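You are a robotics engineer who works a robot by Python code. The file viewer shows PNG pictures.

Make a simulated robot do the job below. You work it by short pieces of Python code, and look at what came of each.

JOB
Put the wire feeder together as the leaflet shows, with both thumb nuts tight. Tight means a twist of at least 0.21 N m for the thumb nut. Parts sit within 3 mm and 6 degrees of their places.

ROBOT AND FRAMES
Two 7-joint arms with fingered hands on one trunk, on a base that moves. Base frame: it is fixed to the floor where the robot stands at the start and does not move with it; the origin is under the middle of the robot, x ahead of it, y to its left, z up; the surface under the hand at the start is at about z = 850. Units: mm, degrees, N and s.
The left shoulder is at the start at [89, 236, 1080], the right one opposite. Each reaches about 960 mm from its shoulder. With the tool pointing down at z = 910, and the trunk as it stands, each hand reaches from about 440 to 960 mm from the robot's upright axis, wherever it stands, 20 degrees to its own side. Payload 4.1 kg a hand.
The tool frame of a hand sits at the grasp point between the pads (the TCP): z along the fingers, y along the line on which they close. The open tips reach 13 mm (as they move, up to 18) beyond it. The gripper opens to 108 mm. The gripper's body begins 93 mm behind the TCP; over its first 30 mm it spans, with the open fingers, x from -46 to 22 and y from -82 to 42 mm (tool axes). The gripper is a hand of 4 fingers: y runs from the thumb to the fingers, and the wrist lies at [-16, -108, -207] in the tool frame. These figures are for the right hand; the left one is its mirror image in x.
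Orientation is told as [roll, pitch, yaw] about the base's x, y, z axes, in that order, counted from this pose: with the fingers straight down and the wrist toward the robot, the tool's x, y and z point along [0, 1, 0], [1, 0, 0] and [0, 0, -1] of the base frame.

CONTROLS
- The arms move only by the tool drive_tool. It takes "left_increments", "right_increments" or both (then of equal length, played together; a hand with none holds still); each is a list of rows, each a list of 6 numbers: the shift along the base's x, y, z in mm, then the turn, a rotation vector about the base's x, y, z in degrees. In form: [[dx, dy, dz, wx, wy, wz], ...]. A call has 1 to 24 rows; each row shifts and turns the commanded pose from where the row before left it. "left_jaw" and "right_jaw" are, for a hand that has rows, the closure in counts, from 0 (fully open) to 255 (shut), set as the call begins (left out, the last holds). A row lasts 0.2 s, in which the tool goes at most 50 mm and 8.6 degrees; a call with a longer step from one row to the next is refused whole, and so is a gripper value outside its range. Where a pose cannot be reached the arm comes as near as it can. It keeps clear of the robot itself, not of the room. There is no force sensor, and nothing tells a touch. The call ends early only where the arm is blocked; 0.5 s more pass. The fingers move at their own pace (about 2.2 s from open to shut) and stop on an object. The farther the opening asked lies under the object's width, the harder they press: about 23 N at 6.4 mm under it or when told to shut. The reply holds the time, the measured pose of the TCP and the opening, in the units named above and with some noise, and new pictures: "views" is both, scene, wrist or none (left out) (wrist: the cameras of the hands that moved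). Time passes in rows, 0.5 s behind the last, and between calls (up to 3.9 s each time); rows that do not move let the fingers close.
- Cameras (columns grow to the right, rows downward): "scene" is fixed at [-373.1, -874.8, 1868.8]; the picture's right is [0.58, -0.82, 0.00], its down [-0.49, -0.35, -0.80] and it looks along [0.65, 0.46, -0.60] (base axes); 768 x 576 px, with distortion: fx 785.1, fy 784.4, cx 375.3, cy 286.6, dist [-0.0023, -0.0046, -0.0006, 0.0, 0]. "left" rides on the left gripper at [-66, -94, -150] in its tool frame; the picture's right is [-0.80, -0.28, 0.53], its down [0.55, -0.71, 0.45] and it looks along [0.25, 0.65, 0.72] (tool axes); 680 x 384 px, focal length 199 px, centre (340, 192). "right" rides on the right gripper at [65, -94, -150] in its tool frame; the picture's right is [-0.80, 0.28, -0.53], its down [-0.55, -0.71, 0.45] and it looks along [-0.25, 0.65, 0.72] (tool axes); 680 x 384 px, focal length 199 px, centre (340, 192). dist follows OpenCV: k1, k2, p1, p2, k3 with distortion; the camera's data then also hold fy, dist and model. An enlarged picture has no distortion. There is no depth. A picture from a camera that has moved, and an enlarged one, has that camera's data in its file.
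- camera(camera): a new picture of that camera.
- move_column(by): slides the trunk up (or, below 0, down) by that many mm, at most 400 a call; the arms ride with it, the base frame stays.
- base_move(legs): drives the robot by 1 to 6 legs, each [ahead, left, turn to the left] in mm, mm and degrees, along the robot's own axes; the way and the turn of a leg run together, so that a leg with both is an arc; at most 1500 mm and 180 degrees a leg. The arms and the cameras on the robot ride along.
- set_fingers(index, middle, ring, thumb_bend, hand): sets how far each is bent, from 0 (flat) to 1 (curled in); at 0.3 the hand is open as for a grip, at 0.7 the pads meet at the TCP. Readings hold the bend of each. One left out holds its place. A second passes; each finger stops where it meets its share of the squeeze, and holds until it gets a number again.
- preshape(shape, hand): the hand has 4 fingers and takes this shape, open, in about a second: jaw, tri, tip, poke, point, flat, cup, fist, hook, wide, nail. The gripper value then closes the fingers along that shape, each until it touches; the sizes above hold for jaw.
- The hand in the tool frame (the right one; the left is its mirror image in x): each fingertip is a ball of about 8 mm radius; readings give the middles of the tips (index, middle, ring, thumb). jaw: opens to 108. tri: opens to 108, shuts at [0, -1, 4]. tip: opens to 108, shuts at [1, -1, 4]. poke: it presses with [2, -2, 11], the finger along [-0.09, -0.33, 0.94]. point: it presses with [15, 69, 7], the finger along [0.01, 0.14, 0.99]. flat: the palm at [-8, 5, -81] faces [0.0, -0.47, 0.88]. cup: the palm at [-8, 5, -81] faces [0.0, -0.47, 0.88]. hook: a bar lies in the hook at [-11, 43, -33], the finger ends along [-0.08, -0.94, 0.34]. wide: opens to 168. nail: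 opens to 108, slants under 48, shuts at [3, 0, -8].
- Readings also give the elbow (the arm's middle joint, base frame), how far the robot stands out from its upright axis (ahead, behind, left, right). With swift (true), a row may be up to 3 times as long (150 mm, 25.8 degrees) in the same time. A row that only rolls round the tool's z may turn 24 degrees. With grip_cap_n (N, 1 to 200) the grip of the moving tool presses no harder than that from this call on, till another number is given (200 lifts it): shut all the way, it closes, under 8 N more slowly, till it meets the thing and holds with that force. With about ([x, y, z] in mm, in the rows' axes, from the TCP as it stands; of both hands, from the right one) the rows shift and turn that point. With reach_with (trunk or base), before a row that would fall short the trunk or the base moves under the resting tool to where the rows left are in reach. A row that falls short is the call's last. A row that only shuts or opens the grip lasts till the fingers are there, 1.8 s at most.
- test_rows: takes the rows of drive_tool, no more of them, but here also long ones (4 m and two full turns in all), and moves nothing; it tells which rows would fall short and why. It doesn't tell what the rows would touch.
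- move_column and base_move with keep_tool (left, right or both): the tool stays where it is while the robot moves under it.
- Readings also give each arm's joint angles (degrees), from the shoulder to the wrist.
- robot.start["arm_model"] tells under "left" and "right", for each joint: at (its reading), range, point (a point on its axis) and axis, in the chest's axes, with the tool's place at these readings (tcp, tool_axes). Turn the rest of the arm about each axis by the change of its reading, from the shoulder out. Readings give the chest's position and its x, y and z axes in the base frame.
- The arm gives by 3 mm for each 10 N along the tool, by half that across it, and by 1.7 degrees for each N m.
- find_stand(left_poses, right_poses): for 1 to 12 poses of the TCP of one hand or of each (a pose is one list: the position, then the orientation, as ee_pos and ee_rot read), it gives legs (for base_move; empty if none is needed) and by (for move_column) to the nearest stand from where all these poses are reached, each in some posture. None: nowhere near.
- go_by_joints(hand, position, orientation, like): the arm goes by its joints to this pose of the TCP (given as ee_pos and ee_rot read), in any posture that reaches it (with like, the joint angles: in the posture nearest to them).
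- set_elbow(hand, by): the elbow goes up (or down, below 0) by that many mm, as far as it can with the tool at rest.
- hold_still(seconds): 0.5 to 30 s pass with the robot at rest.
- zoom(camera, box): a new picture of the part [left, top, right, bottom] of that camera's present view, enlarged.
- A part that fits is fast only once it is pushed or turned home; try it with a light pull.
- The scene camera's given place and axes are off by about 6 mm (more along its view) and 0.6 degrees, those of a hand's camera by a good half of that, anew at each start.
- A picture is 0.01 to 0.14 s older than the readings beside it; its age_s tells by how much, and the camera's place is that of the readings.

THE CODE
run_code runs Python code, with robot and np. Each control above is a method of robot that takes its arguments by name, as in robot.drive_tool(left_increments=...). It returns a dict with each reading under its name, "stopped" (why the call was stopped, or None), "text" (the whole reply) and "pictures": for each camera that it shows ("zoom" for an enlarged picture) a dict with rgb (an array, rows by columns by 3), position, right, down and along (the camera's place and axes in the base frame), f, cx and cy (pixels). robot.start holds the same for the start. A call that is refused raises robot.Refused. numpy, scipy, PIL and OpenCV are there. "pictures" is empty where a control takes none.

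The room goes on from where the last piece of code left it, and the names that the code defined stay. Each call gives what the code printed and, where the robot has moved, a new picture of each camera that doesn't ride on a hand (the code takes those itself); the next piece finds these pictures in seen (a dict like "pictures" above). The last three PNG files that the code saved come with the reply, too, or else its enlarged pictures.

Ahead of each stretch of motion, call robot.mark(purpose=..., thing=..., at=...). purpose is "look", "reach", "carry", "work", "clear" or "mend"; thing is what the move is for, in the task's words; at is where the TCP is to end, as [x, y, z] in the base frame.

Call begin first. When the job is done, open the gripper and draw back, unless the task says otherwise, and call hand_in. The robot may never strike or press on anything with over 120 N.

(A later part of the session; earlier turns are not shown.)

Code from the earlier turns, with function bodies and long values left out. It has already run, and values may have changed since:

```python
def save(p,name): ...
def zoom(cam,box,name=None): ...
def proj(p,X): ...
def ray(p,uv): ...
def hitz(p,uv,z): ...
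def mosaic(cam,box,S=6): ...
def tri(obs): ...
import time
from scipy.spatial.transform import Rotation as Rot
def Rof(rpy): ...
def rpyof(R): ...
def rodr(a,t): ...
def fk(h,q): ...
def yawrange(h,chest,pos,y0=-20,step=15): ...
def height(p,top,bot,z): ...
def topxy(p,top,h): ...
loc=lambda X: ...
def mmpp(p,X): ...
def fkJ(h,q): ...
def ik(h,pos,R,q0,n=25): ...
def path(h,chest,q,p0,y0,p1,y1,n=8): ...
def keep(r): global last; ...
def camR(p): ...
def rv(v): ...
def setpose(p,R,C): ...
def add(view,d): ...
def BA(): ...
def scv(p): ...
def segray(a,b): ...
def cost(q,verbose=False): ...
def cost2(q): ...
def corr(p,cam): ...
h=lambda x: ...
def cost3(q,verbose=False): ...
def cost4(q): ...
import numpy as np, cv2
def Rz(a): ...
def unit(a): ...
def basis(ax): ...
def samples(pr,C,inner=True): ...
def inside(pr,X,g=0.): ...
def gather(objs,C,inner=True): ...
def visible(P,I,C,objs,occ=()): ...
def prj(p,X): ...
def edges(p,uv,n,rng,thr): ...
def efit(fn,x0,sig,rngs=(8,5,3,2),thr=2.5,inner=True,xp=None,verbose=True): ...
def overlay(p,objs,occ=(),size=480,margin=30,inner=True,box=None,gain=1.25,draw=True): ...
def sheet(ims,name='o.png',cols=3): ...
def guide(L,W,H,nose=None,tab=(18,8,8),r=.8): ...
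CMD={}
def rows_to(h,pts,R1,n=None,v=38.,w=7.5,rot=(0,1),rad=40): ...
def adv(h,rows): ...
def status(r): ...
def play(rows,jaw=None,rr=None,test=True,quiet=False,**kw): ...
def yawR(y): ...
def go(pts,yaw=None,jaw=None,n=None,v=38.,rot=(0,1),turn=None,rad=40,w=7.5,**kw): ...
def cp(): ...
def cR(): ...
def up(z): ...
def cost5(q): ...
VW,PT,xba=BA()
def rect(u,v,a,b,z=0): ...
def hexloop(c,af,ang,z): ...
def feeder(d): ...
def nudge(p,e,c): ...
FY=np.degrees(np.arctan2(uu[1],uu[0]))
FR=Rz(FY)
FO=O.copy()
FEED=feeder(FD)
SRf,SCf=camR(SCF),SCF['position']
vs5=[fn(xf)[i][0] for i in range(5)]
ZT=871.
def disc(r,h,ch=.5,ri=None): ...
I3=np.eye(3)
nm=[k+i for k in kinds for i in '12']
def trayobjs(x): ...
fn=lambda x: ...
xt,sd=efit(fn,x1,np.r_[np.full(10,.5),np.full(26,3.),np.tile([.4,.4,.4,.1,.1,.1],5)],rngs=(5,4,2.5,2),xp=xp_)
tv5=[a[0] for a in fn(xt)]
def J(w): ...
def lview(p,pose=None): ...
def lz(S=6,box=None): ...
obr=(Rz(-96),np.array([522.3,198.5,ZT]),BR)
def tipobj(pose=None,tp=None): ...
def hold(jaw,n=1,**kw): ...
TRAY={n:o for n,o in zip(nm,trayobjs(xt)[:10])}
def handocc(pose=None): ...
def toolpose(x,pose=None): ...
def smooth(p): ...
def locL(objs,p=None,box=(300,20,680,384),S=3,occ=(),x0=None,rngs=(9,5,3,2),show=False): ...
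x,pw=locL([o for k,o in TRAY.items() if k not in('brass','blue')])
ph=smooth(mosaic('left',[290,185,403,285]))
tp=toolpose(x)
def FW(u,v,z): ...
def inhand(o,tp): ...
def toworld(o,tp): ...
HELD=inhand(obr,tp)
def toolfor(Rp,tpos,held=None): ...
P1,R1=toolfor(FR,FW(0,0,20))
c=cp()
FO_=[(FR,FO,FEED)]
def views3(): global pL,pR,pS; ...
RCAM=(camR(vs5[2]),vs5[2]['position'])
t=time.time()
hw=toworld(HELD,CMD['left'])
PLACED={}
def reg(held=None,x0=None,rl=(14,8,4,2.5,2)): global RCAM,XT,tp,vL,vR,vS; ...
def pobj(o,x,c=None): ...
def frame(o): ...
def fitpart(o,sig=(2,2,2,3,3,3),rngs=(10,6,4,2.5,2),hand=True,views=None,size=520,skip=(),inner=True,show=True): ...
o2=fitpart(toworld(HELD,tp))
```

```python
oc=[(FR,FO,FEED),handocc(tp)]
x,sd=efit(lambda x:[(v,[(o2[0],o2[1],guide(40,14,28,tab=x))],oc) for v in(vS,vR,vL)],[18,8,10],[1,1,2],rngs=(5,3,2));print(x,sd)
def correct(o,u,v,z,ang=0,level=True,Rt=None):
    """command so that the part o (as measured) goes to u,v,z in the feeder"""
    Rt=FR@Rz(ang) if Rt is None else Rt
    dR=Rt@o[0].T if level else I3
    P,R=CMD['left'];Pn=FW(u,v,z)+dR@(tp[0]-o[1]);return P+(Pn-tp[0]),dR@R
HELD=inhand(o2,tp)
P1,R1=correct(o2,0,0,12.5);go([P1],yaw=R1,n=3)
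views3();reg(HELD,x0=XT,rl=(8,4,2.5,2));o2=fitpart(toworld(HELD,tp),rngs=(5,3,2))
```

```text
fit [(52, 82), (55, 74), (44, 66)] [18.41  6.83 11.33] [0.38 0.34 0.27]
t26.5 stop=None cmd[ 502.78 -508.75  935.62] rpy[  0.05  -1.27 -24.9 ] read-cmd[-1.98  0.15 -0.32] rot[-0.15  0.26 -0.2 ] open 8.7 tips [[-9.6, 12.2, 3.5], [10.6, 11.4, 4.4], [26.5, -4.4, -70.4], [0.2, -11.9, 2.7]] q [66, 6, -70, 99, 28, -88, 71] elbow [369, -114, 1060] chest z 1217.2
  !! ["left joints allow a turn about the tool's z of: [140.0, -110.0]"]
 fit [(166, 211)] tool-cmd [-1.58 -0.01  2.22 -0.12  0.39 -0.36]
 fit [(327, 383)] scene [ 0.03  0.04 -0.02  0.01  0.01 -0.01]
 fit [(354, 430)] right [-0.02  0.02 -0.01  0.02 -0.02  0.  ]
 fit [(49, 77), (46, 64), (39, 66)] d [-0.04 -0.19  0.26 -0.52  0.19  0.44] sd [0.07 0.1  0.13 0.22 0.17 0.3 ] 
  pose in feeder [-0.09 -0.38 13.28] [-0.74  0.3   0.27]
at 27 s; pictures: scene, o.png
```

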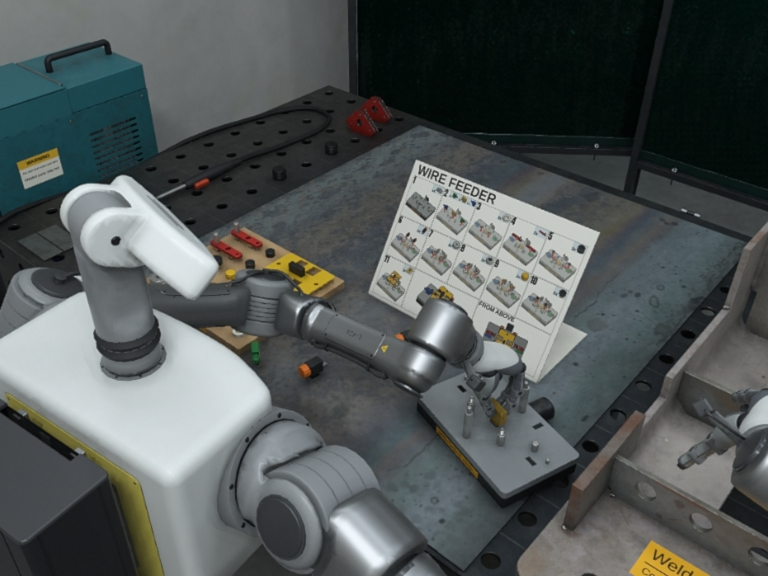

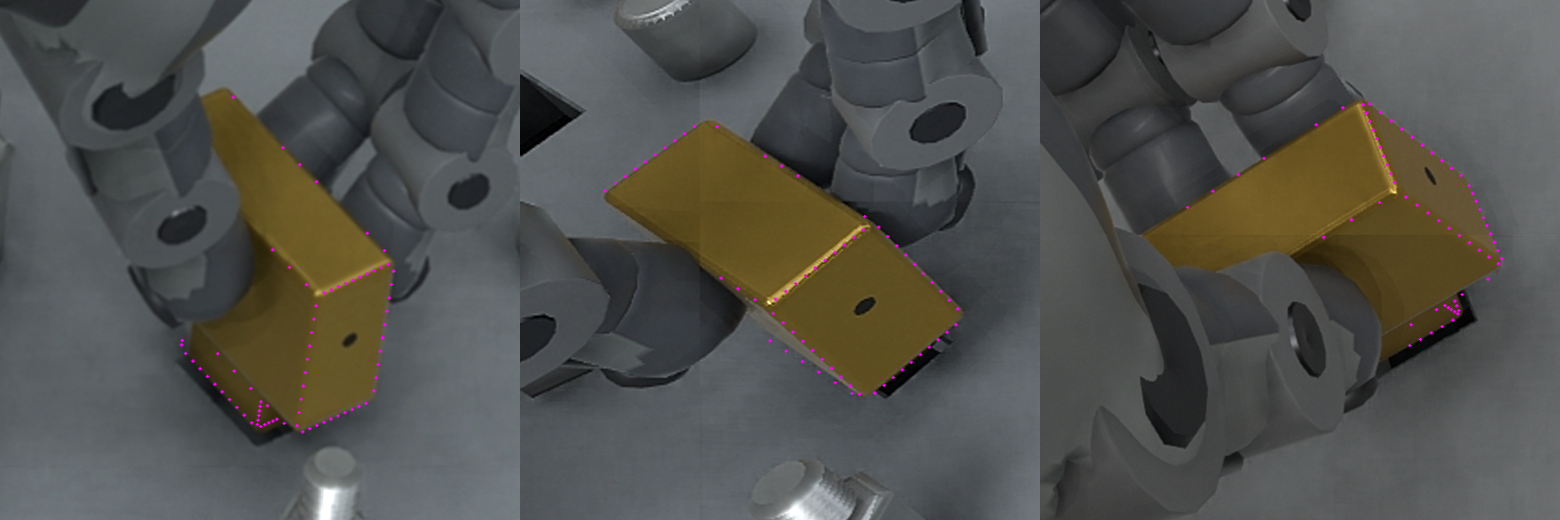

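```python
P1,R1=correct(o2,0,0.05,-1.0,level=False);c=cp()
go([np.r_[P1[:2],c[2]-1],P1],n=6)
views3();reg(HELD,x0=XT,rl=(8,4,2.5,2));BR=guide(40,13.6,28,tab=None);HELD=(HELD[0],HELD[1],BR);o2=fitpart(toworld(HELD,tp),rngs=(8,5,3,2))
```

```text
t28.2 stop=None cmd[ 503.13 -509.02  921.33] rpy[  0.05  -1.27 -24.9 ] read-cmd[-1.63  1.22  2.27] rot[-0.11  0.35 -0.1 ] open 8.6 tips [[-9.6, 12.2, 3.5], [10.6, 11.4, 4.4], [26.5, -4.4, -70.4], [0.2, -11.9, 2.7]] q [65, 6, -70, 98, 27, -86, 71] elbow [369, -113, 1053] chest z 1216.9
  !! ["left joints allow a turn about the tool's z of: [140.0, -50.0]"]
 fit [(164, 205)] tool-cmd [-1.08  0.03  3.56 -0.13  0.52 -0.29]
 fit [(308, 360)] scene [ 0.03  0.06 -0.02  0.01  0.01 -0.01]
 fit [(329, 404)] right [-0.39  0.66 -0.06 -0.01 -0.02 -0.  ]
 fit [(36, 47), (50, 64), (42, 53)] d [-0.21 -0.16  0.29 -1.05 -0.11  0.55] sd [0.07 0.1  0.13 0.27 0.18 0.31] 
  pose in feeder [-0.33  0.37  0.39] [-1.38 -0.06  0.45]
at 28 s; pictures: scene, o.png
```

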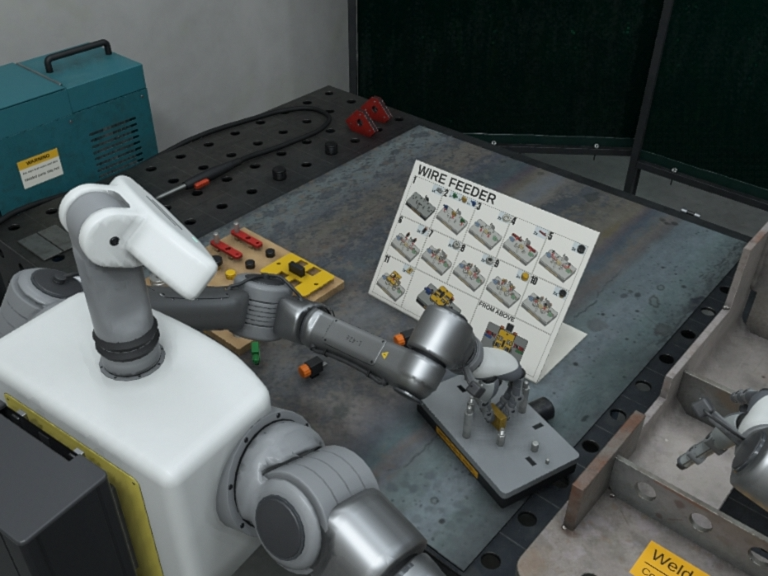

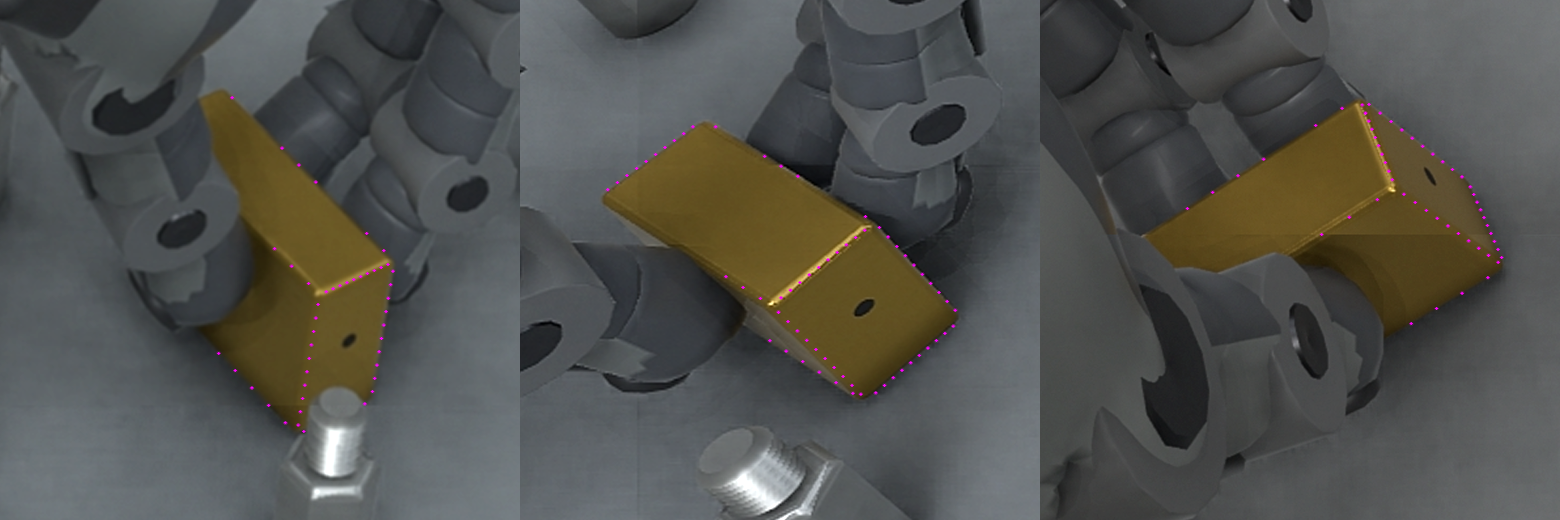

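```python
c0=FW(0,0,50)
def crop(p,X,w,size=700):
    uv=prj(p,np.atleast_2d(X))[0];return overlay(p,FO_,size=size,box=(uv[0],uv[1],w),draw=False),(uv-w/2,w/size)
a,ta=crop(vS,c0,600);b,tb=crop(vR,c0,800);sheet([a,b]);print(ta,tb)
```

```text
(array([211.85, 102.25]), 0.8571428571428571) (array([270.6 , -43.17]), 1.1428571428571428)
at 28 s; pictures: o.png
```

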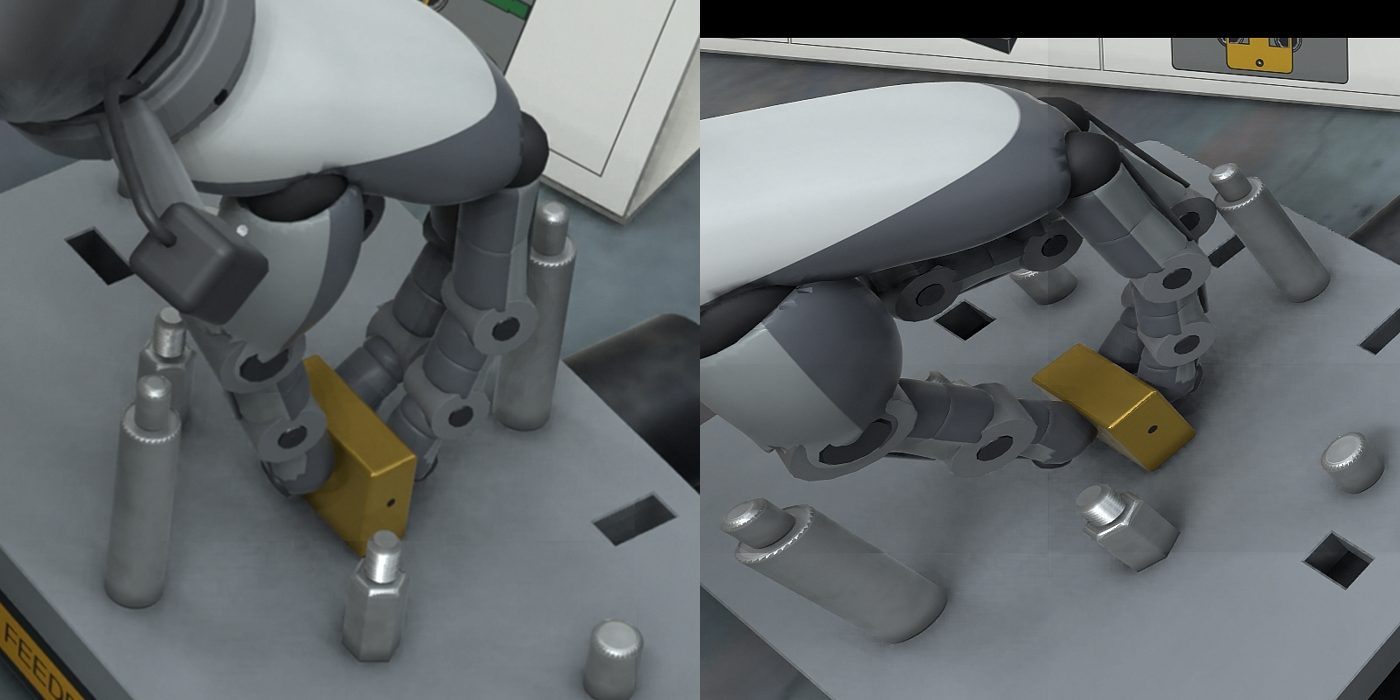

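```python
for n,pa,pb in [('idxDIP',(460,415),(487,345)),('idxPIP',(507,329),(478,279)),('idxMCP',(520,148),(388,160)),('thIP',(292,437),(294,447)),('thMP',(258,365),(157,443))]:
    X,e=tri([(vS,ta[0]+np.array(pa)*ta[1]),(vR,tb[0]+np.array(pb)*tb[1])]);print(n,tp[1].T@(X-tp[0]),e)
robot.mark(purpose='work',thing='brass centre guide, press home',at=(cp()-up(3)).round().tolist())
play([[0,0,-1.5,0,0,0]]*2+[[0,0,0,0,0,0]]+[[0,0,2,0,0,0]]*2)
robot.mark(purpose='clear',thing='brass centre guide',at=(cp()+up(70)).round().tolist())
hold(J(23))
PLACED['brass']=(FR,FW(0,0,0),BR);del TRAY['brass']
c=cp();R1=Rof([0,0,-5.9]);ob=TRAY['blue']
# blue: grip 3 mm toward its nose, ball centres 23 mm above its foot
G=ob[1]+ob[0]@np.array([3,0,27.])+R1@np.array([0,1.0,0])
OFT=np.array([-1.2,.7,-1.6])
robot.mark(purpose='reach',thing='blue inlet guide',at=G.round().tolist())
go([c+up(85),np.r_[FW(-60,0,0)[:2],1012],[535,200,985],G-OFT+up(40),G-OFT+up(18)],yaw=R1,rot=(.2,.85),v=45)
x,pw=locL([o for k,o in TRAY.items() if k!='blue']);tp=toolpose(x)
ph=smooth(mosaic('left',[290,185,403,285]));pS=setpose(smooth(mosaic('scene',[412,335,590,505])),SRf,SCf)
sheet([overlay(lview(ph,tp),[ob,tipobj(tp)],size=520),overlay(pS,[PLACED['brass']],FO_,size=520)])
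```

```text
idxDIP [-19.06  18.8  -10.35] [0.23 0.23]
idxPIP [-21.64  27.48 -36.77] [0.1 0.1]
idxMCP [-13.01  32.05 -85.3 ] [0.03 0.03]
thIP [-10.03 -24.19 -18.01] [0.2 0.2]
thMP [-11.87 -38.05 -50.11] [0.06 0.06]
t29.7 stop=None cmd[ 503.13 -509.02  922.33] rpy[  0.05  -1.27 -24.9 ] read-cmd[-2.03  0.82  1.27] rot[-0.02  0.31 -0.1 ] open 8.8 tips [[-9.6, 12.2, 3.5], [10.6, 11.4, 4.4], [26.5, -4.4, -70.4], [0.2, -11.9, 2.7]] q [64, 6, -70, 98, 27, -86, 71] elbow [369, -116, 1050] chest z 1216.8
  !! ["left joints allow a turn about the tool's z of: [140.0, -50.0]"]
t31.2 stop=None cmd[ 503.13 -509.02  922.33] rpy[  0.05  -1.27 -24.9 ] read-cmd[-2.53  0.12  0.37] rot[-0.2   0.17 -0.  ] open 21.5 tips [[-9.2, 18.9, 6.0], [10.1, 20.0, 4.7], [25.7, -7.3, -62.3], [1.0, -20.3, 2.8]] q [64, 6, -70, 98, 27, -86, 71] elbow [364, -114, 1053] chest z 1216.8
  !! ["left joints allow a turn about the tool's z of: [140.0, -50.0]"]
t36.9 stop=None cmd[533.   275.38 917.6 ] rpy[ 0.   0.  -5.9] read-cmd[-2.   -2.08  1.  ] rot[-0.2   0.02 -0.3 ] open 20.9 tips [[-9.1, 18.2, 5.5], [10.2, 18.8, 4.1], [26.5, -8.4, -59.9], [1.0, -20.3, 2.8]] q [18, 86, -32, 103, 72, -41, 20] elbow [85, 320, 1195] chest z 1217.8
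  !! ["left joints allow a turn about the tool's z of: [170.0, -160.0]"]
 fit [(469, 574)] tool-cmd [-2.37 -0.32  0.97 -0.37  0.11 -0.36] sd [0.07 0.05 0.17 0.05 0.05 0.02]
at 37 s; pictures: scene, o.png
```

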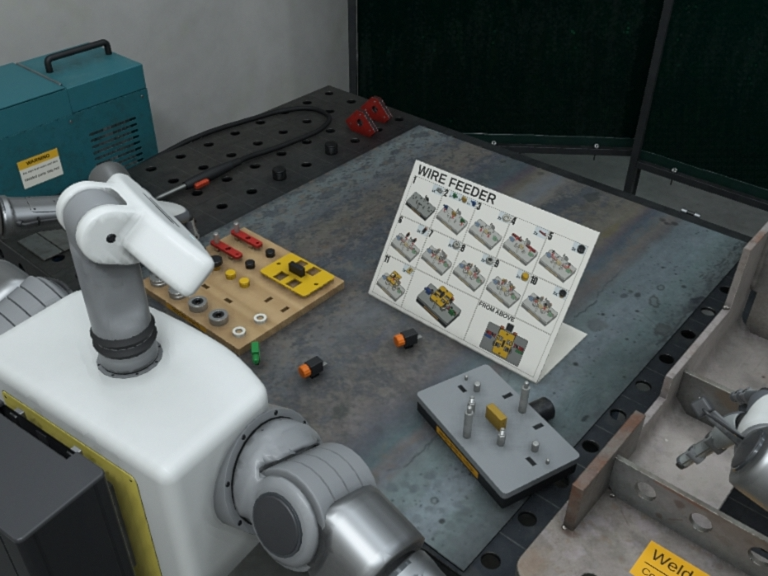

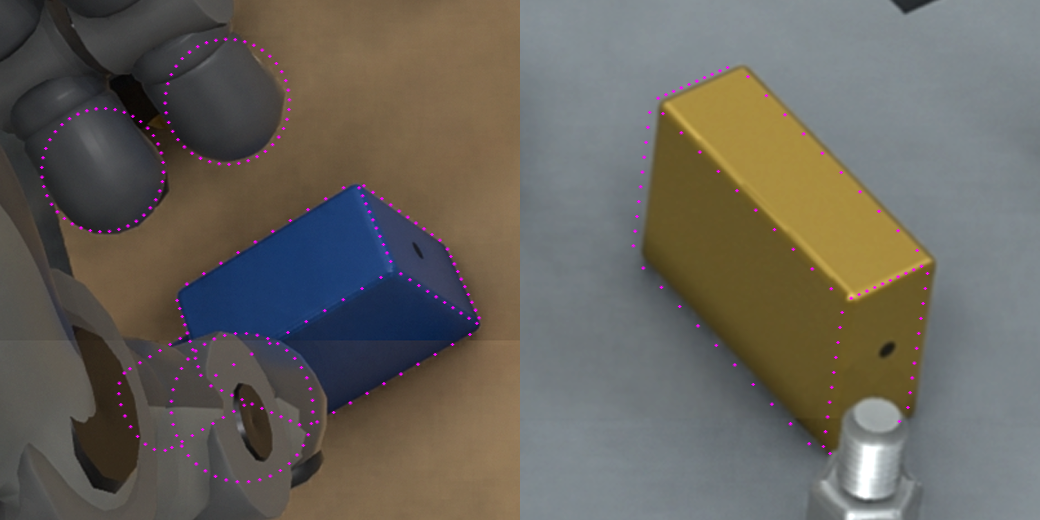

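```python
def status(r):
    p,R=CMD['left'];e=np.array(r['left_ee_pos'])-p
    x=[l for l in r['text'].split('\n') if not l.startswith(('left_','right_','time_s','trunk travel','robot x','stands out','chest','left joints allow'))]
    print(f"t{r['time_s']} {r['stopped'] or ''} cmd{p.round(1)} yaw {rpyof(R)[2]:.1f} err{e.round(1)} open {r['left_opening']} tips {[t for t in r['left_fingertips'] if t[2]>-25]} q {np.round(r['left_joint angles']).astype(int).tolist()}",x or '')
go([G-x[:3]+up(.8)],n=3,jaw=J(25));hold(255)
x,pw=locL([o for k,o in TRAY.items() if k!='blue']);tp=toolpose(x)
GD=guide(30,14,28,nose=(16,6,16),tab=(18,7.6,11.5));HELD=inhand((ob[0],ob[1],GD),tp);print(HELD[1]);del TRAY['blue']
OFF=np.array([-1.5,0,2.])
P1,R1=toolfor(FR@Rz(180),FW(-96,0,19));P1-=OFF
robot.mark(purpose='carry',thing='blue inlet guide',at=(P1-up(19)).round().tolist())
c=cp();go([c+up(70),[560,-200,985],P1+up(35),P1],yaw=R1,rot=(.1,.85),v=45)
views3();reg(HELD,x0=XT);o2=fitpart(toworld(HELD,tp))
```

```text
t37.9  cmd[534.2 276.4 897.8] yaw -5.9 err[-2.2 -0.1 -0.3] open 21.5 tips [[-10.1, 18.6, 4.7], [9.4, 20.0, 4.5], [1.0, -20.3, 2.8]] q [18, 84, -32, 101, 70, -40, 20] 
t39.4  cmd[534.2 276.4 897.8] yaw -5.9 err[-2.2 -0.1 -0.2] open 6.8 tips [[-9.4, 11.3, 4.8], [9.2, 12.3, 4.1], [0.1, -11.4, 2.6]] q [18, 84, -32, 101, 70, -40, 20] 
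 fit [(442, 540)] tool-cmd [-1.64  0.72  0.01 -0.38  0.17 -0.39] sd [0.05 0.04 0.07 0.01 0.04 0.02]
[-3.93 -1.53 26.87]
t44.7  cmd[ 545.6 -418.5  945. ] yaw -25.2 err[-1.5 -0.3 -0.8] open 6.2 tips [[-9.4, 11.3, 4.8], [9.2, 12.3, 4.1], [0.1, -11.4, 2.6]] q [63, 18, -64, 105, 33, -85, 64] 
 fit [(317, 409)] tool-cmd [-0.84  0.43  1.58 -0.52  0.13 -0.46]
 fit [(408, 520)] scene [-0.2   0.53 -0.02  0.    0.02  0.09]
 fit [(446, 552)] right [ 0.06  0.28 -0.2  -0.02  0.04  0.11]
 fit [(68, 94), (74, 92), (48, 71)] d [ 0.28 -0.03  0.52 -1.44  0.69 -2.36] sd [0.06 0.06 0.1  0.16 0.17 0.27] 
  pose in feeder [-96.27   0.15  19.13] [ -1.35   0.18 177.18]
at 45 s; pictures: scene, o.png
```

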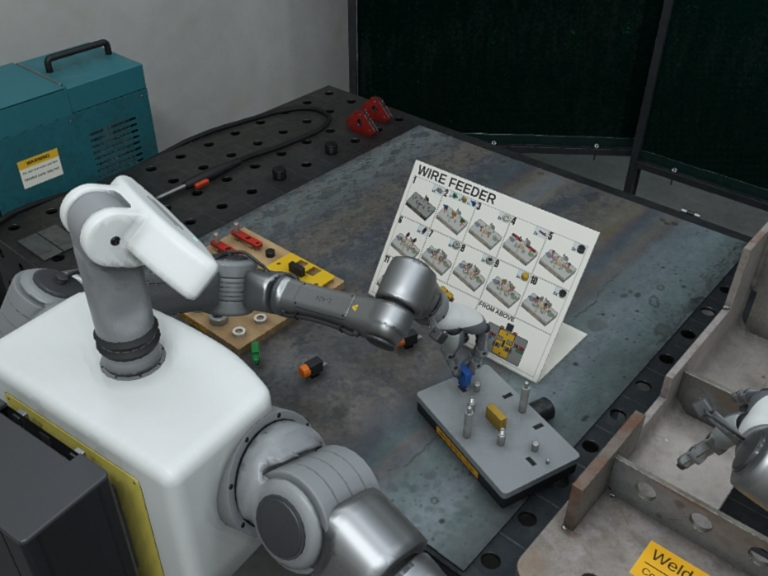

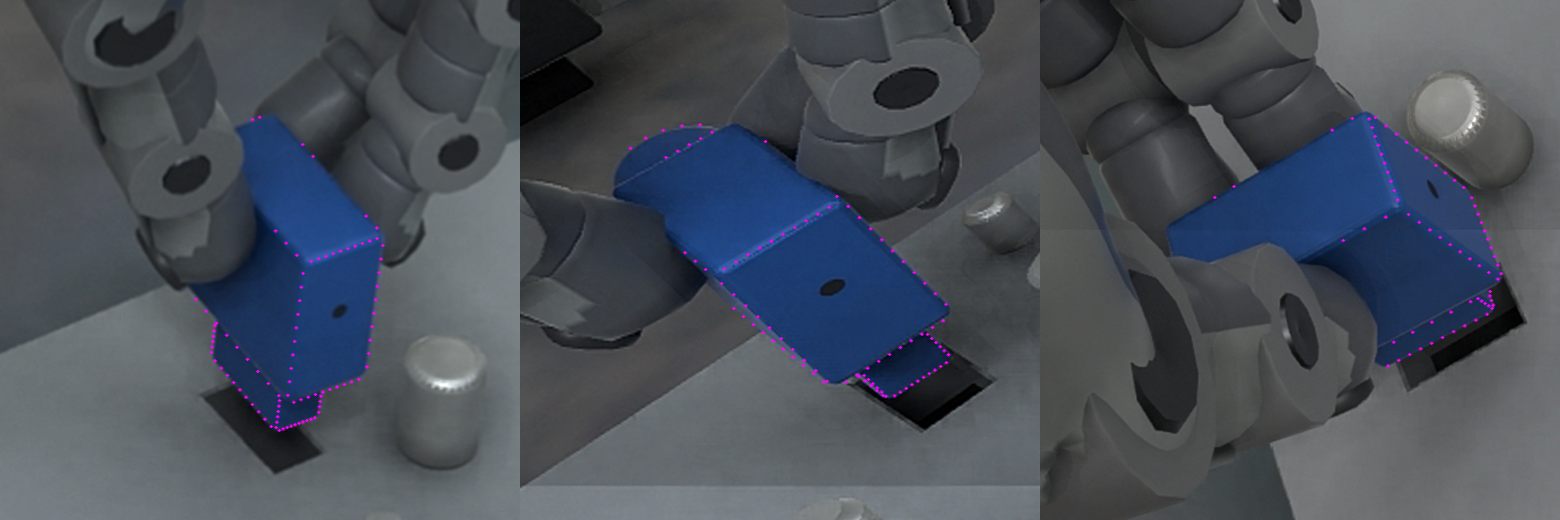

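```python
def look(rl=(8,4,2.5,2),**kw):
    global o2,HELD,SRf,SCf
    views3();reg(HELD,x0=XT,rl=rl);SRf,SCf=camR(vS),vS['position']
    o2=fitpart(toworld(HELD,tp),**kw);HELD=inhand(o2,tp);print('  in hand',HELD[1])
SRf,SCf=camR(vS),vS['position'];HELD=inhand(o2,tp)
P1,R1=correct(o2,-96,0,13.5,ang=180)
rows=np.r_[rows_to('left',[P1],R1,n=3),[[0,0,-2.2,0,0,0]]*2];play(rows)
look(rngs=(6,4,2.5,2))
```

```text
t46.2  cmd[ 544.6 -418.2  935. ] yaw -22.4 err[-1.9  0.2 -0.2] open 6.0 tips [[-9.4, 11.3, 4.8], [9.2, 12.3, 4.1], [0.1, -11.4, 2.6]] q [61, 17, -66, 105, 29, -86, 67] 
 fit [(285, 382)] tool-cmd [-1.12  0.35  2.04  0.12 -0.1  -0.25]
 fit [(400, 514)] scene [-0.01  0.01 -0.01  0.    0.01  0.01]
 fit [(439, 527)] right [ 0.08  0.06 -0.11  0.    0.01 -0.  ]
 fit [(71, 94), (65, 94), (57, 72)] d [ 0.15 -0.07  0.45  0.9   0.38  0.27] sd [0.06 0.06 0.11 0.15 0.19 0.24] 
  pose in feeder [-96.02  -0.15   9.97] [   0.81    1.04 -179.51]
  in hand [-4.2  -1.71 25.9 ]
at 46 s; pictures: scene, o.png
```

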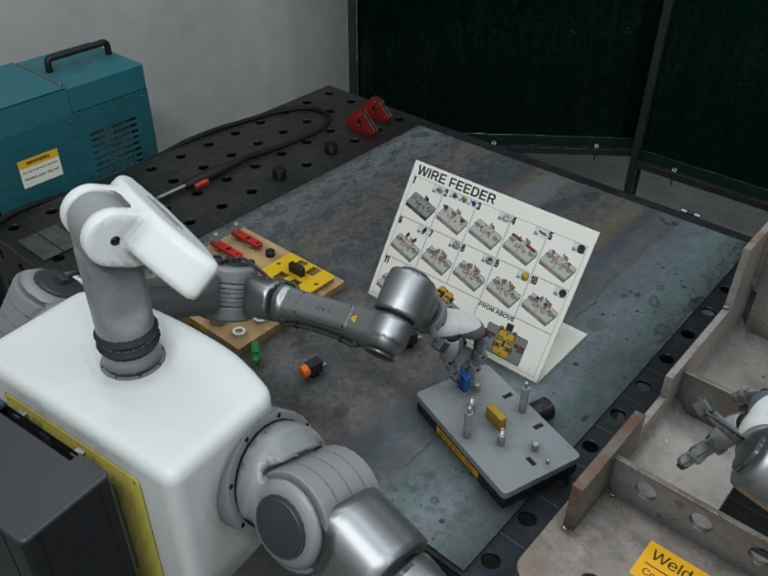

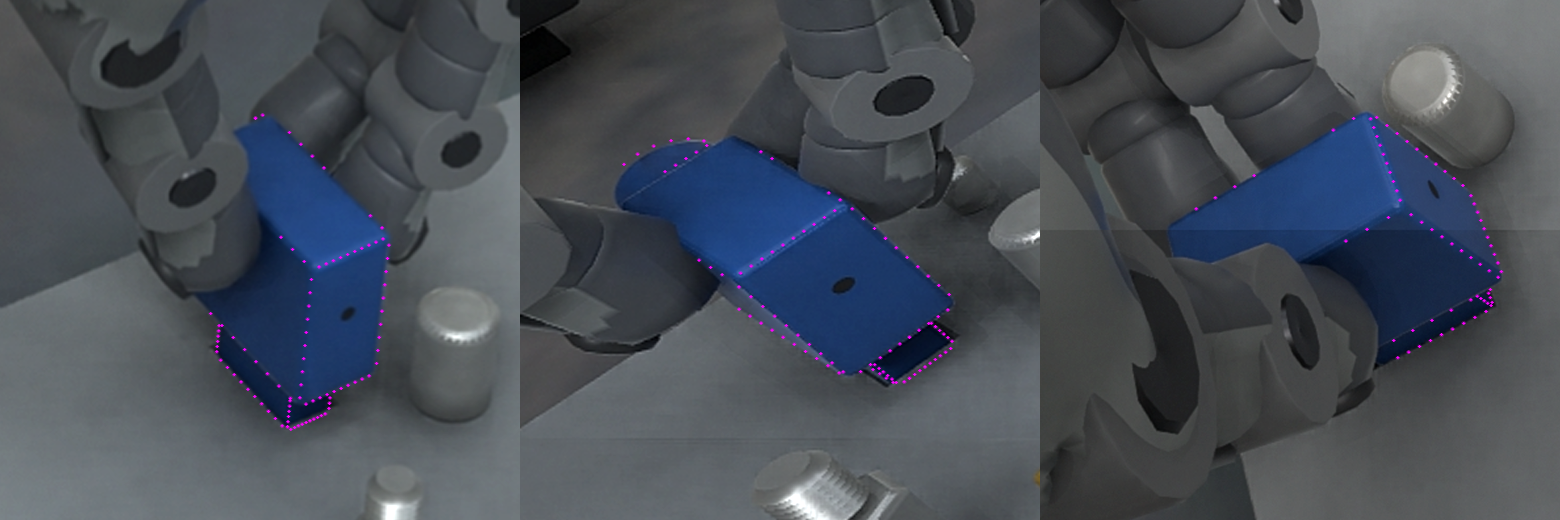

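```python
go([cp()-up(12)],n=4)
GD0=guide(30,13.4,28,nose=(16,6,16),tab=None);HELD=(HELD[0],HELD[1],GD0);look(rngs=(8,5,3,2),size=400)
```

```text
t47.5  cmd[ 544.6 -418.2  923. ] yaw -22.4 err[-1.3 -0.1  2.5] open 6.0 tips [[-9.4, 11.3, 4.8], [9.2, 12.3, 4.1], [0.1, -11.4, 2.6]] q [61, 17, -66, 104, 28, -85, 67] 
 fit [(250, 338)] tool-cmd [-1.15  0.39  4.33  0.06 -0.12 -0.24]
 fit [(386, 500)] scene [ 0.01 -0.   -0.01  0.    0.01 -0.  ]
 fit [(412, 498)] right [-0.28  0.09  0.12  0.   -0.01  0.01]
 fit [(48, 60), (43, 68), (43, 55)] d [ 0.02  0.1   0.11 -0.86 -0.62 -0.15] sd [0.07 0.07 0.13 0.23 0.2  0.3 ] 
  pose in feeder [-95.91  -0.23   0.37] [  -0.      0.38 -179.64]
  in hand [-4.32 -1.76 25.79]
at 47 s; pictures: scene, o.png
```

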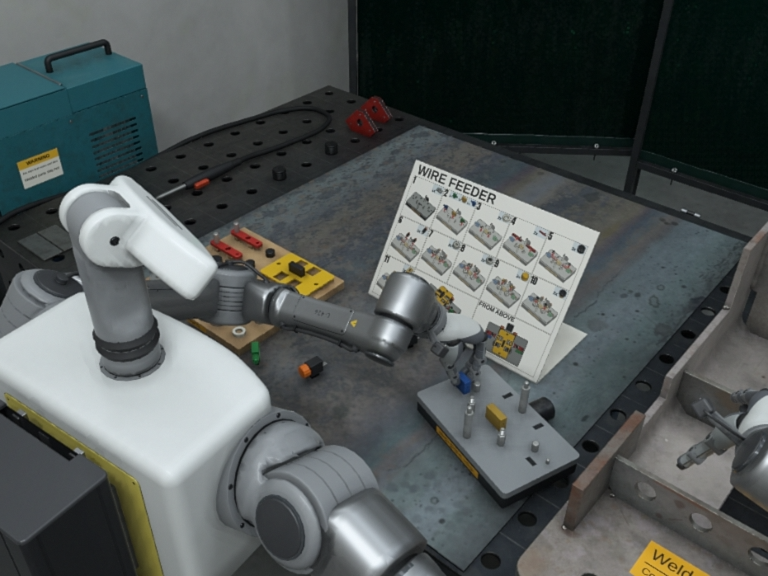

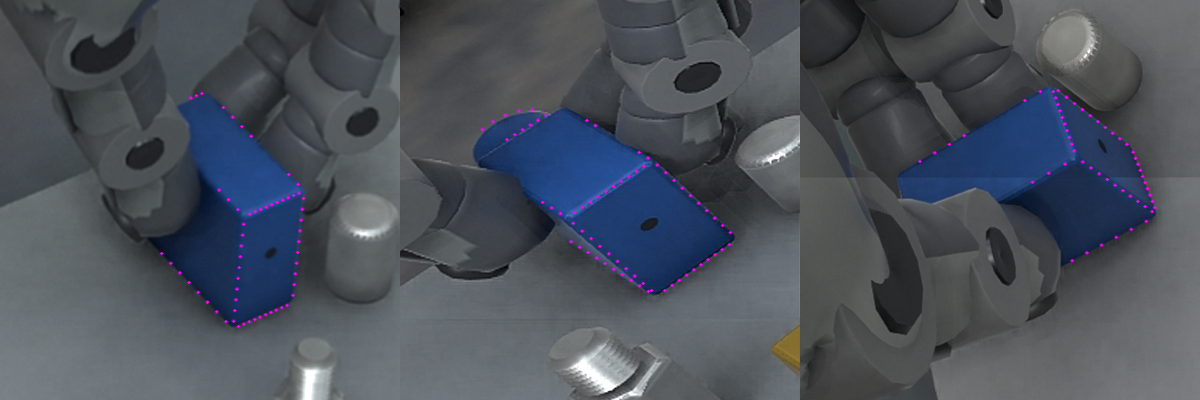

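```python
vT=tv5[0];vR1=VW['mR1']
fn=lambda x:[(v,[(Rz(x[3]),x[:3],guide(30,x[4],28,nose=(16,6,16),tab=(18,7.6,x[5])))],[]) for v in(vT,vR1)]
xg,sd=efit(fn,[418.4,-40,866,-137,13.6,11.5],[3,3,2,3,.5,1],rngs=(10,6,4,2.5,2));print(xg,sd)
robot.mark(purpose='clear',thing='blue inlet guide',at=(cp()+up(50)).round().tolist())
go([cp()+up(1.8)],n=1,jaw=J(25));PLACED['blue']=(FR@Rz(180),FW(-96,0,0),GD0)
og=(Rz(xg[3]),xg[:3],GD);R1=Rof([0,0,xg[3]+90])
G=og[1]+og[0]@np.array([2,0,26.5])+R1@np.array([0,1.0,0])
robot.mark(purpose='reach',thing='green outlet guide',at=G.round().tolist())
c=cp();rows=rows_to('left',[c+up(55),G+up(65),G+up(20)-np.array([-1.5,0,1])],R1,v=45,rot=(.15,.85));print(robot.test_rows(left_increments=rows.tolist())['text'])
```

```text
fit [(99, 127), (104, 124)] [ 418.45  -40.13  865.67 -137.22   13.78    9.07] [0.06 0.08 0.15 0.16 0.09 0.32]
t48.3  cmd[ 544.6 -418.2  924.8] yaw -22.4 err[-2.3 -0.3 -0.8] open 13.2 tips [[-9.9, 14.9, 5.5], [8.5, 14.4, 4.6], [-0.7, -15.2, 2.6]] q [61, 17, -67, 105, 28, -85, 68] 
every row is in reach
left fingertips at the last pose, as now bent (base frame): [[422.0, -63.0, 907.0], [438.0, -51.0, 907.0], [434.0, -21.0, 979.0], [405.0, -27.0, 908.0]]
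at 48 s; pictures: scene
```

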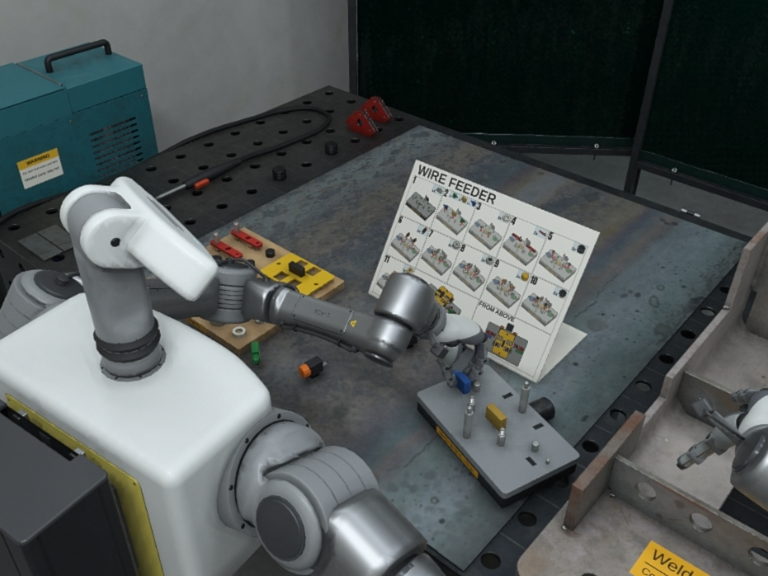

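```python
play(rows,jaw=J(27))
ph=smooth(mosaic('left',[290,195,403,295]))
fn=lambda x:[(lview(ph,toolpose(x)),[og],[handocc(toolpose(x))])]
x,sd=efit(fn,[-1.5,0,1,0,0,0],[2,2,1.5,.2,.2,.3],rngs=(14,8,5,3,2));print(x,sd);tp=toolpose(x)
ps=setpose(smooth(mosaic('scene',[200,290,328,386])),camR(vT),vT['position'])
sheet([overlay(lview(ph,tp),[og,tipobj(tp)],size=520),overlay(ps,[og,tipobj(tp)],size=520)])
```

```text
t52.3  cmd[419.2 -42.2 911.2] yaw -47.2 err[-2.6 -1.   0.5] open 25.2 tips [[-9.5, 20.3, 4.6], [9.9, 20.2, 3.8], [0.5, -21.7, 4.0]] q [27, 78, -46, 139, 56, -49, 23] 
 fit [(70, 100)] [-3.   -0.45  1.71 -0.03 -0.02 -0.2 ] [0.36 0.15 0.55 0.15 0.16 0.2 ]
at 52 s; pictures: scene, o.png
```

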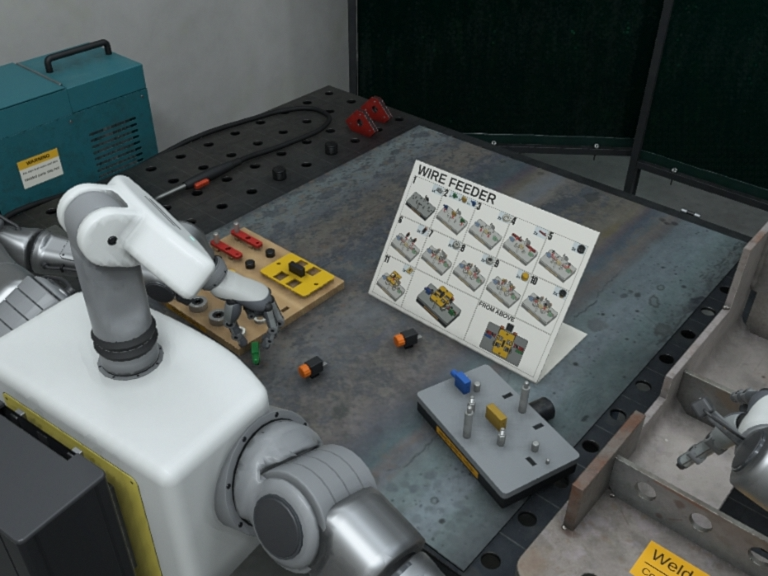

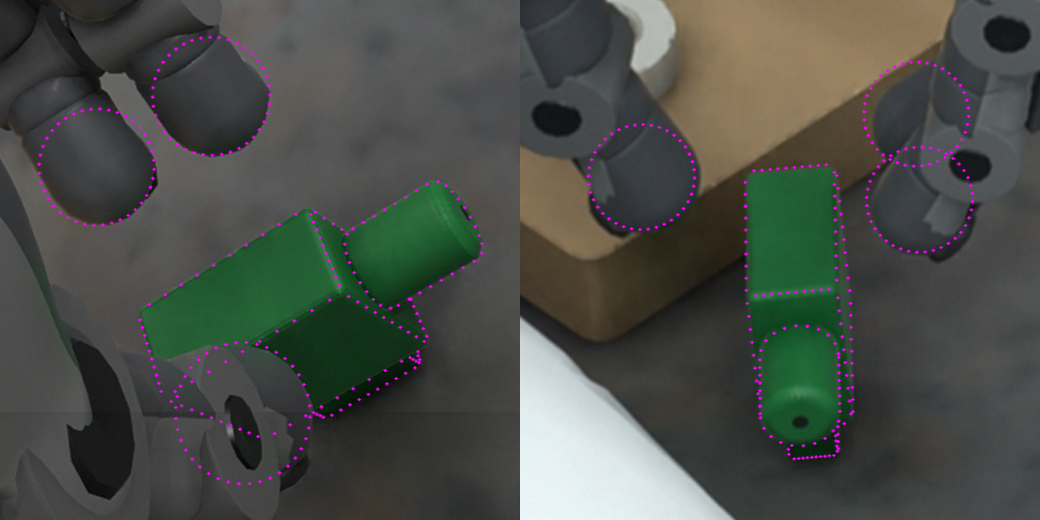

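```python
go([G-x[:3]+up(.5)],n=3);hold(255)
HELD=inhand(og,(G,toolpose(x)[1]))
P1,R1=toolfor(FR,FW(96,0,19));P1-=np.array([-1.2,.3,1.8])
robot.mark(purpose='carry',thing='green outlet guide',at=(P1-up(19)).round().tolist())
c=cp();rows=rows_to('left',[c+up(70),np.r_[FW(-110,-30,0)[:2],1020],np.r_[FW(70,-5,0)[:2],1020],P1+up(30),P1],R1,rot=(.1,.85),v=45);play(rows)
look(rl=(14,8,4,2.5,2),rngs=(14,10,6,4,2.5,2))
```

```text
t53.3  cmd[420.7 -41.8 891. ] yaw -47.2 err[-2.3 -0.3 -1.1] open 25.2 tips [[-9.5, 20.3, 4.6], [9.9, 20.2, 3.8], [0.5, -21.7, 4.0]] q [25, 77, -47, 138, 53, -48, 22] 
t54.4  cmd[420.7 -41.8 891. ] yaw -47.2 err[-2.4 -0.1 -0.9] open 9.0 tips [[-10.3, 11.7, 5.2], [9.5, 11.8, 4.0], [0.4, -12.6, 3.3]] q [25, 77, -47, 138, 53, -48, 22] 
t58.5  cmd[ 461.4 -598.3  944.9] yaw -25.0 err[-2.1 -1.3  2.4] open 6.5 tips [[-10.2, 9.9, 4.5], [8.6, 10.3, 3.9], [0.4, -12.6, 3.3]] q [84, -1, -82, 90, 42, -80, 88] 
 fit [(21, 38)] tool-cmd [-1.6  -0.64  2.49  0.14 -0.05 -0.26]
 fit [(231, 512)] scene [-0.03  0.02 -0.01  0.01 -0.    0.03]
 fit [(134, 418)] right [ 0.18 -0.28 -0.21 -0.17  0.08  0.02]
 fit [(77, 105), (46, 76), (45, 84)] d [ 1.34 -1.41  3.12 -1.83  1.23 -2.17] sd [0.07 0.09 0.13 0.21 0.18 0.25] 
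  pose in feeder [98.07 -1.7  22.82] [-1.81  1.41 -2.41]
  in hand [ 0.87 -2.74 23.37]
at 59 s; pictures: scene, o.png
```

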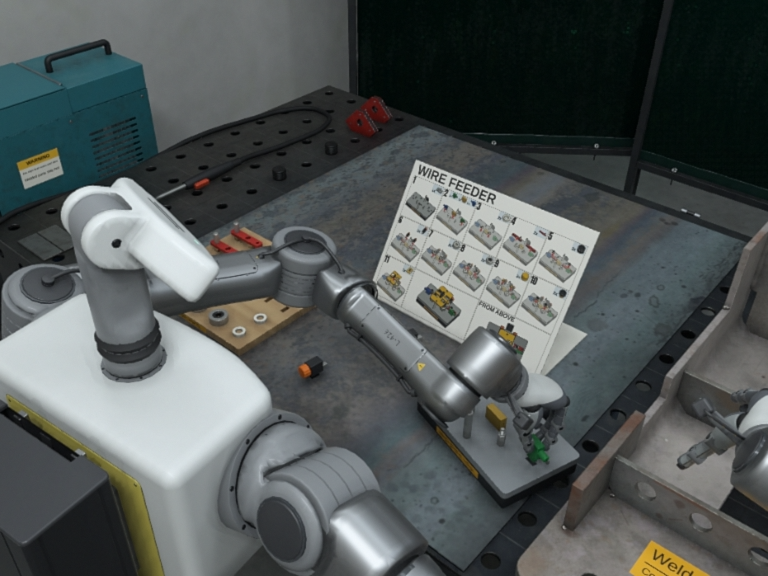

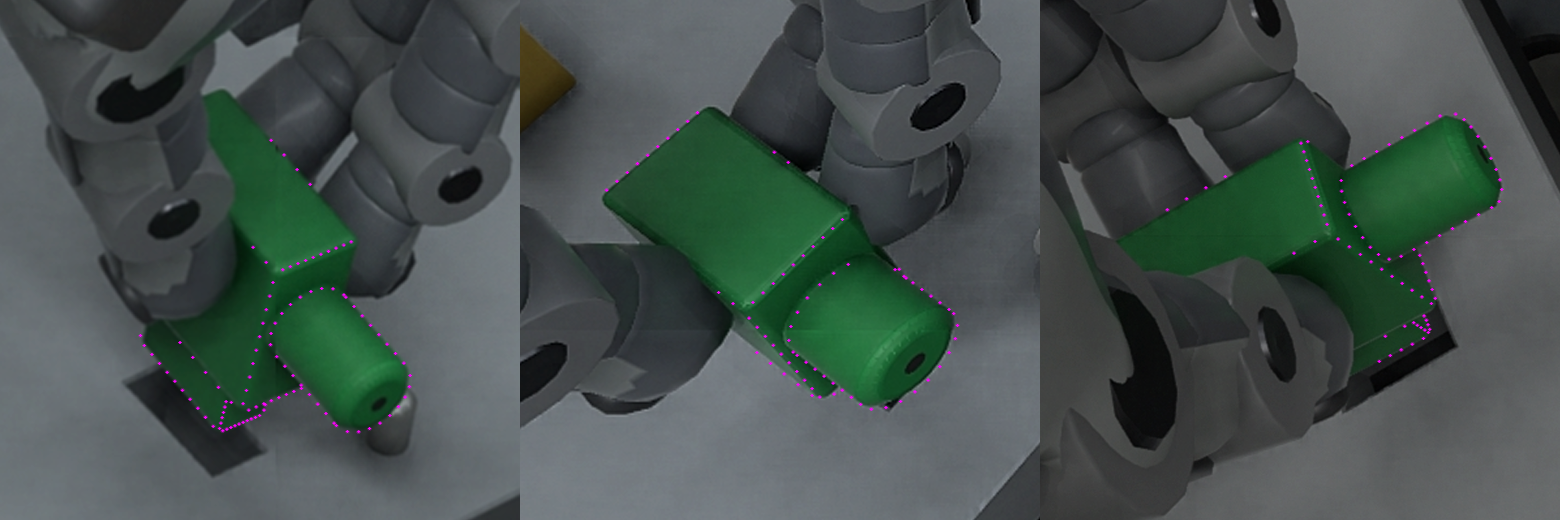

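```python
def armocc():
    ch=np.array(last['chest position']);pts=fk('left',last['left_joint angles'])[2]+ch
    return [(pts[3],pts[5],48),(pts[5],pts[6],55)]
_vis0=visible
def visible(P,I,C,objs,occ=()):
    vis=_vis0(P,I,C,objs,occ)
    if ARMOCC and np.linalg.norm(C-CMD['left'][0])>260:
        Pt,Rt_=CMD['left'];caps=armocc()+[(Pt+Rt_@np.array(a),Pt+Rt_@np.array(b),r) for a,b,r in[((-66,-94,-150),(0,-80,-175),20),((12,25,-85),(15,-70,-160),34),((15,-70,-160),(16,-108,-207),52)]]
        D=unit(C-P)
        for a,b,r in caps:
            for t in np.linspace(0,1,max(2,int(np.linalg.norm(b-a)/20))):
                vis&=np.linalg.norm(np.cross(a+t*(b-a)-P,D),axis=1)>r
    return vis
ARMOCC=True
def views3():
    global pS,pR,pL,pW
    pS=setpose(smooth(mosaic('scene',[412,335,590,505])),SRf,SCf)
    pR=smooth(mosaic('right',[20,222,245,384]));pR=setpose(pR,*RCAM)
    pL=smooth(mosaic('left',[290,172,403,297]));pW=smooth(mosaic('left',[285,10,680,384],3.0))
def reg(held=None,x0=None,rl=(10,6,4,2.5,2)):
    global vS,vR,vL,vW,tp,RCAM,XT
    st=[(FR,FO,FEED)]+list(PLACED.values())
    def oc(t_): return [handocc(t_)]+([toworld(held,t_)] if held else [])
    XT,sd=efit(lambda x:[(lview(p,toolpose(x)),st,oc(toolpose(x))) for p in(pW,pL)],np.zeros(6) if x0 is None else x0,[3,3,3,.4,.4,.4],rngs=rl,xp=np.zeros(6));tp=toolpose(XT);vL=lview(pL,tp);vW=lview(pW,tp);print('tool-cmd',XT,'sd',sd[:3])
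    e,sd=efit(lambda x:[(nudge(pS,x,FO),st,oc(tp))],np.zeros(6),[.5,.5,.03,.01,.01,.2],rngs=(4,3,2));vS=nudge(pS,e,FO);print('scene',e,end='')
    e,sd=efit(lambda x:[(nudge(pR,x,FO),st,oc(tp))],np.zeros(6),[2,2,1,.1,.1,.2],rngs=(12,7,4,3,2));vR=nudge(pR,e,FO);RCAM=(camR(vR),vR['position']);print('right',e)
look(rl=(8,5,3,2),rngs=(8,5,3,2),show=False)
st=[(FR,FO,FEED)]+list(PLACED.values())
sheet([overlay(v,st+[o2],[handocc(tp)],size=600,margin=0,box=b) for v,b in((vS,None),(vR,None),(vW,(400,600,1100)))])
```

```text
fit [(45, 71), (20, 38)] tool-cmd [-1.88 -0.48  3.18 -0.02  0.23 -0.15] sd [0.22 0.16 0.34]
 fit [(148, 234)] scene [-0.06  0.02 -0.    0.    0.    0.05] fit [(119, 155)] right [-0.01 -0.04  0.04 -0.01  0.01 -0.01]
 fit [(71, 102), (57, 75), (56, 81)] d [-0.09  0.31 -0.6   0.14  0.19  0.04] sd [0.07 0.09 0.12 0.24 0.16 0.26] 
  pose in feeder [98.03 -1.76 22.91] [-1.86  1.33 -2.26]
  in hand [ 1.   -2.41 23.97]
at 59 s; pictures: o.png
```

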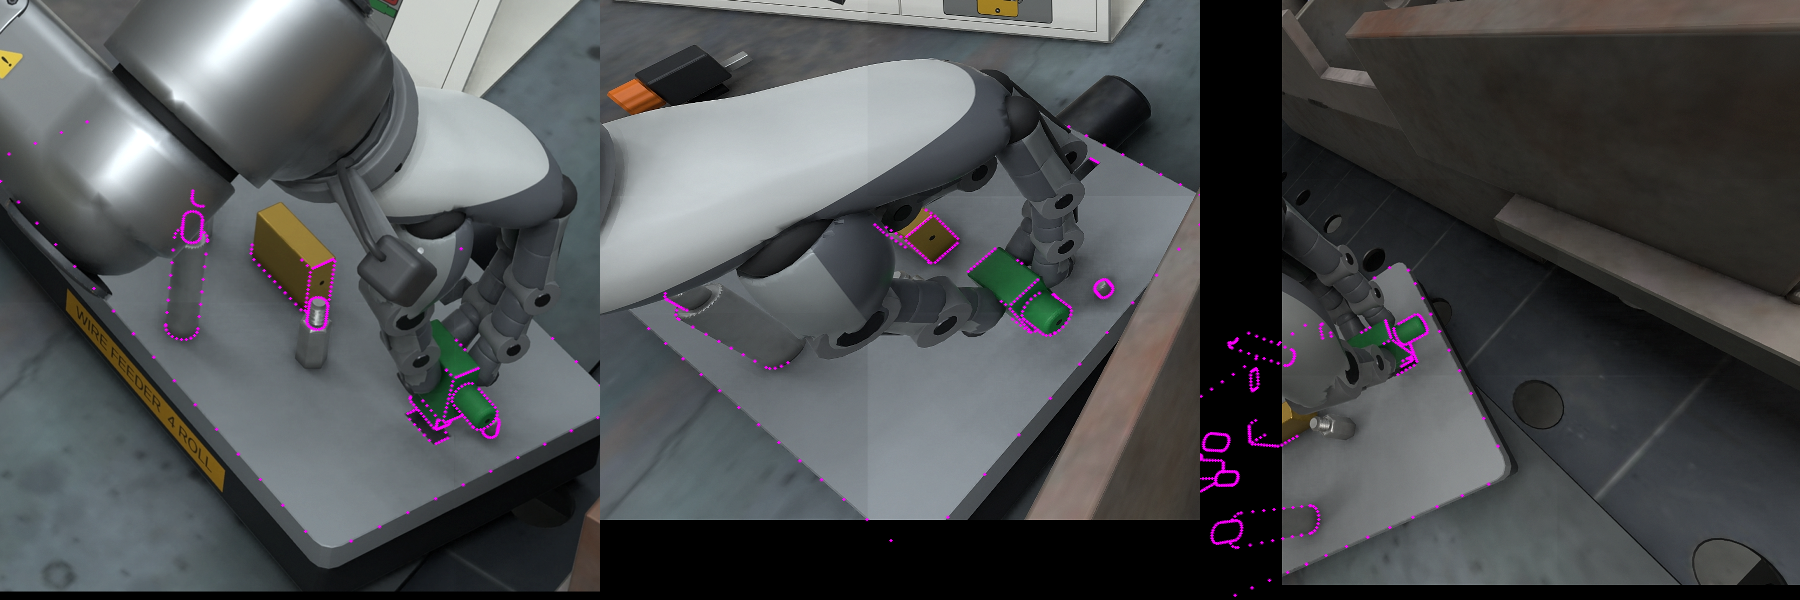

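```python
P1,R1=correct(o2,96,0,13.5)
rows=np.r_[rows_to('left',[P1],R1,n=3),[[0,0,-2.2,0,0,0]]*2];play(rows)
look(rngs=(6,4,2.5,2))
```

```text
t60.0  cmd[ 463.5 -596.4  931.1] yaw -22.7 err[-0.5 -1.5 -0.2] open 6.4 tips [[-10.2, 9.9, 4.5], [8.6, 10.3, 3.9], [0.4, -12.6, 3.3]] q [83, -1, -84, 90, 38, -79, 92] 
 fit [(44, 54), (18, 32)] tool-cmd [-0.96 -0.8   1.14  0.01  0.27 -0.24] sd [0.17 0.11 0.25]
 fit [(99, 138)] scene [ 0.04 -0.06 -0.    0.   -0.   -0.05] fit [(83, 114)] right [-0.12  0.12 -0.13  0.01  0.   -0.02]
 fit [(64, 99), (47, 75), (51, 81)] d [-0.14  0.11 -0.18  0.55  0.18 -0.05] sd [0.07 0.1  0.13 0.25 0.19 0.25] 
  pose in feeder [95.72  1.16  6.89] [ 0.49  0.19 -0.12]
  in hand [ 1.17 -2.2  24.15]
at 60 s; pictures: scene, o.png
```

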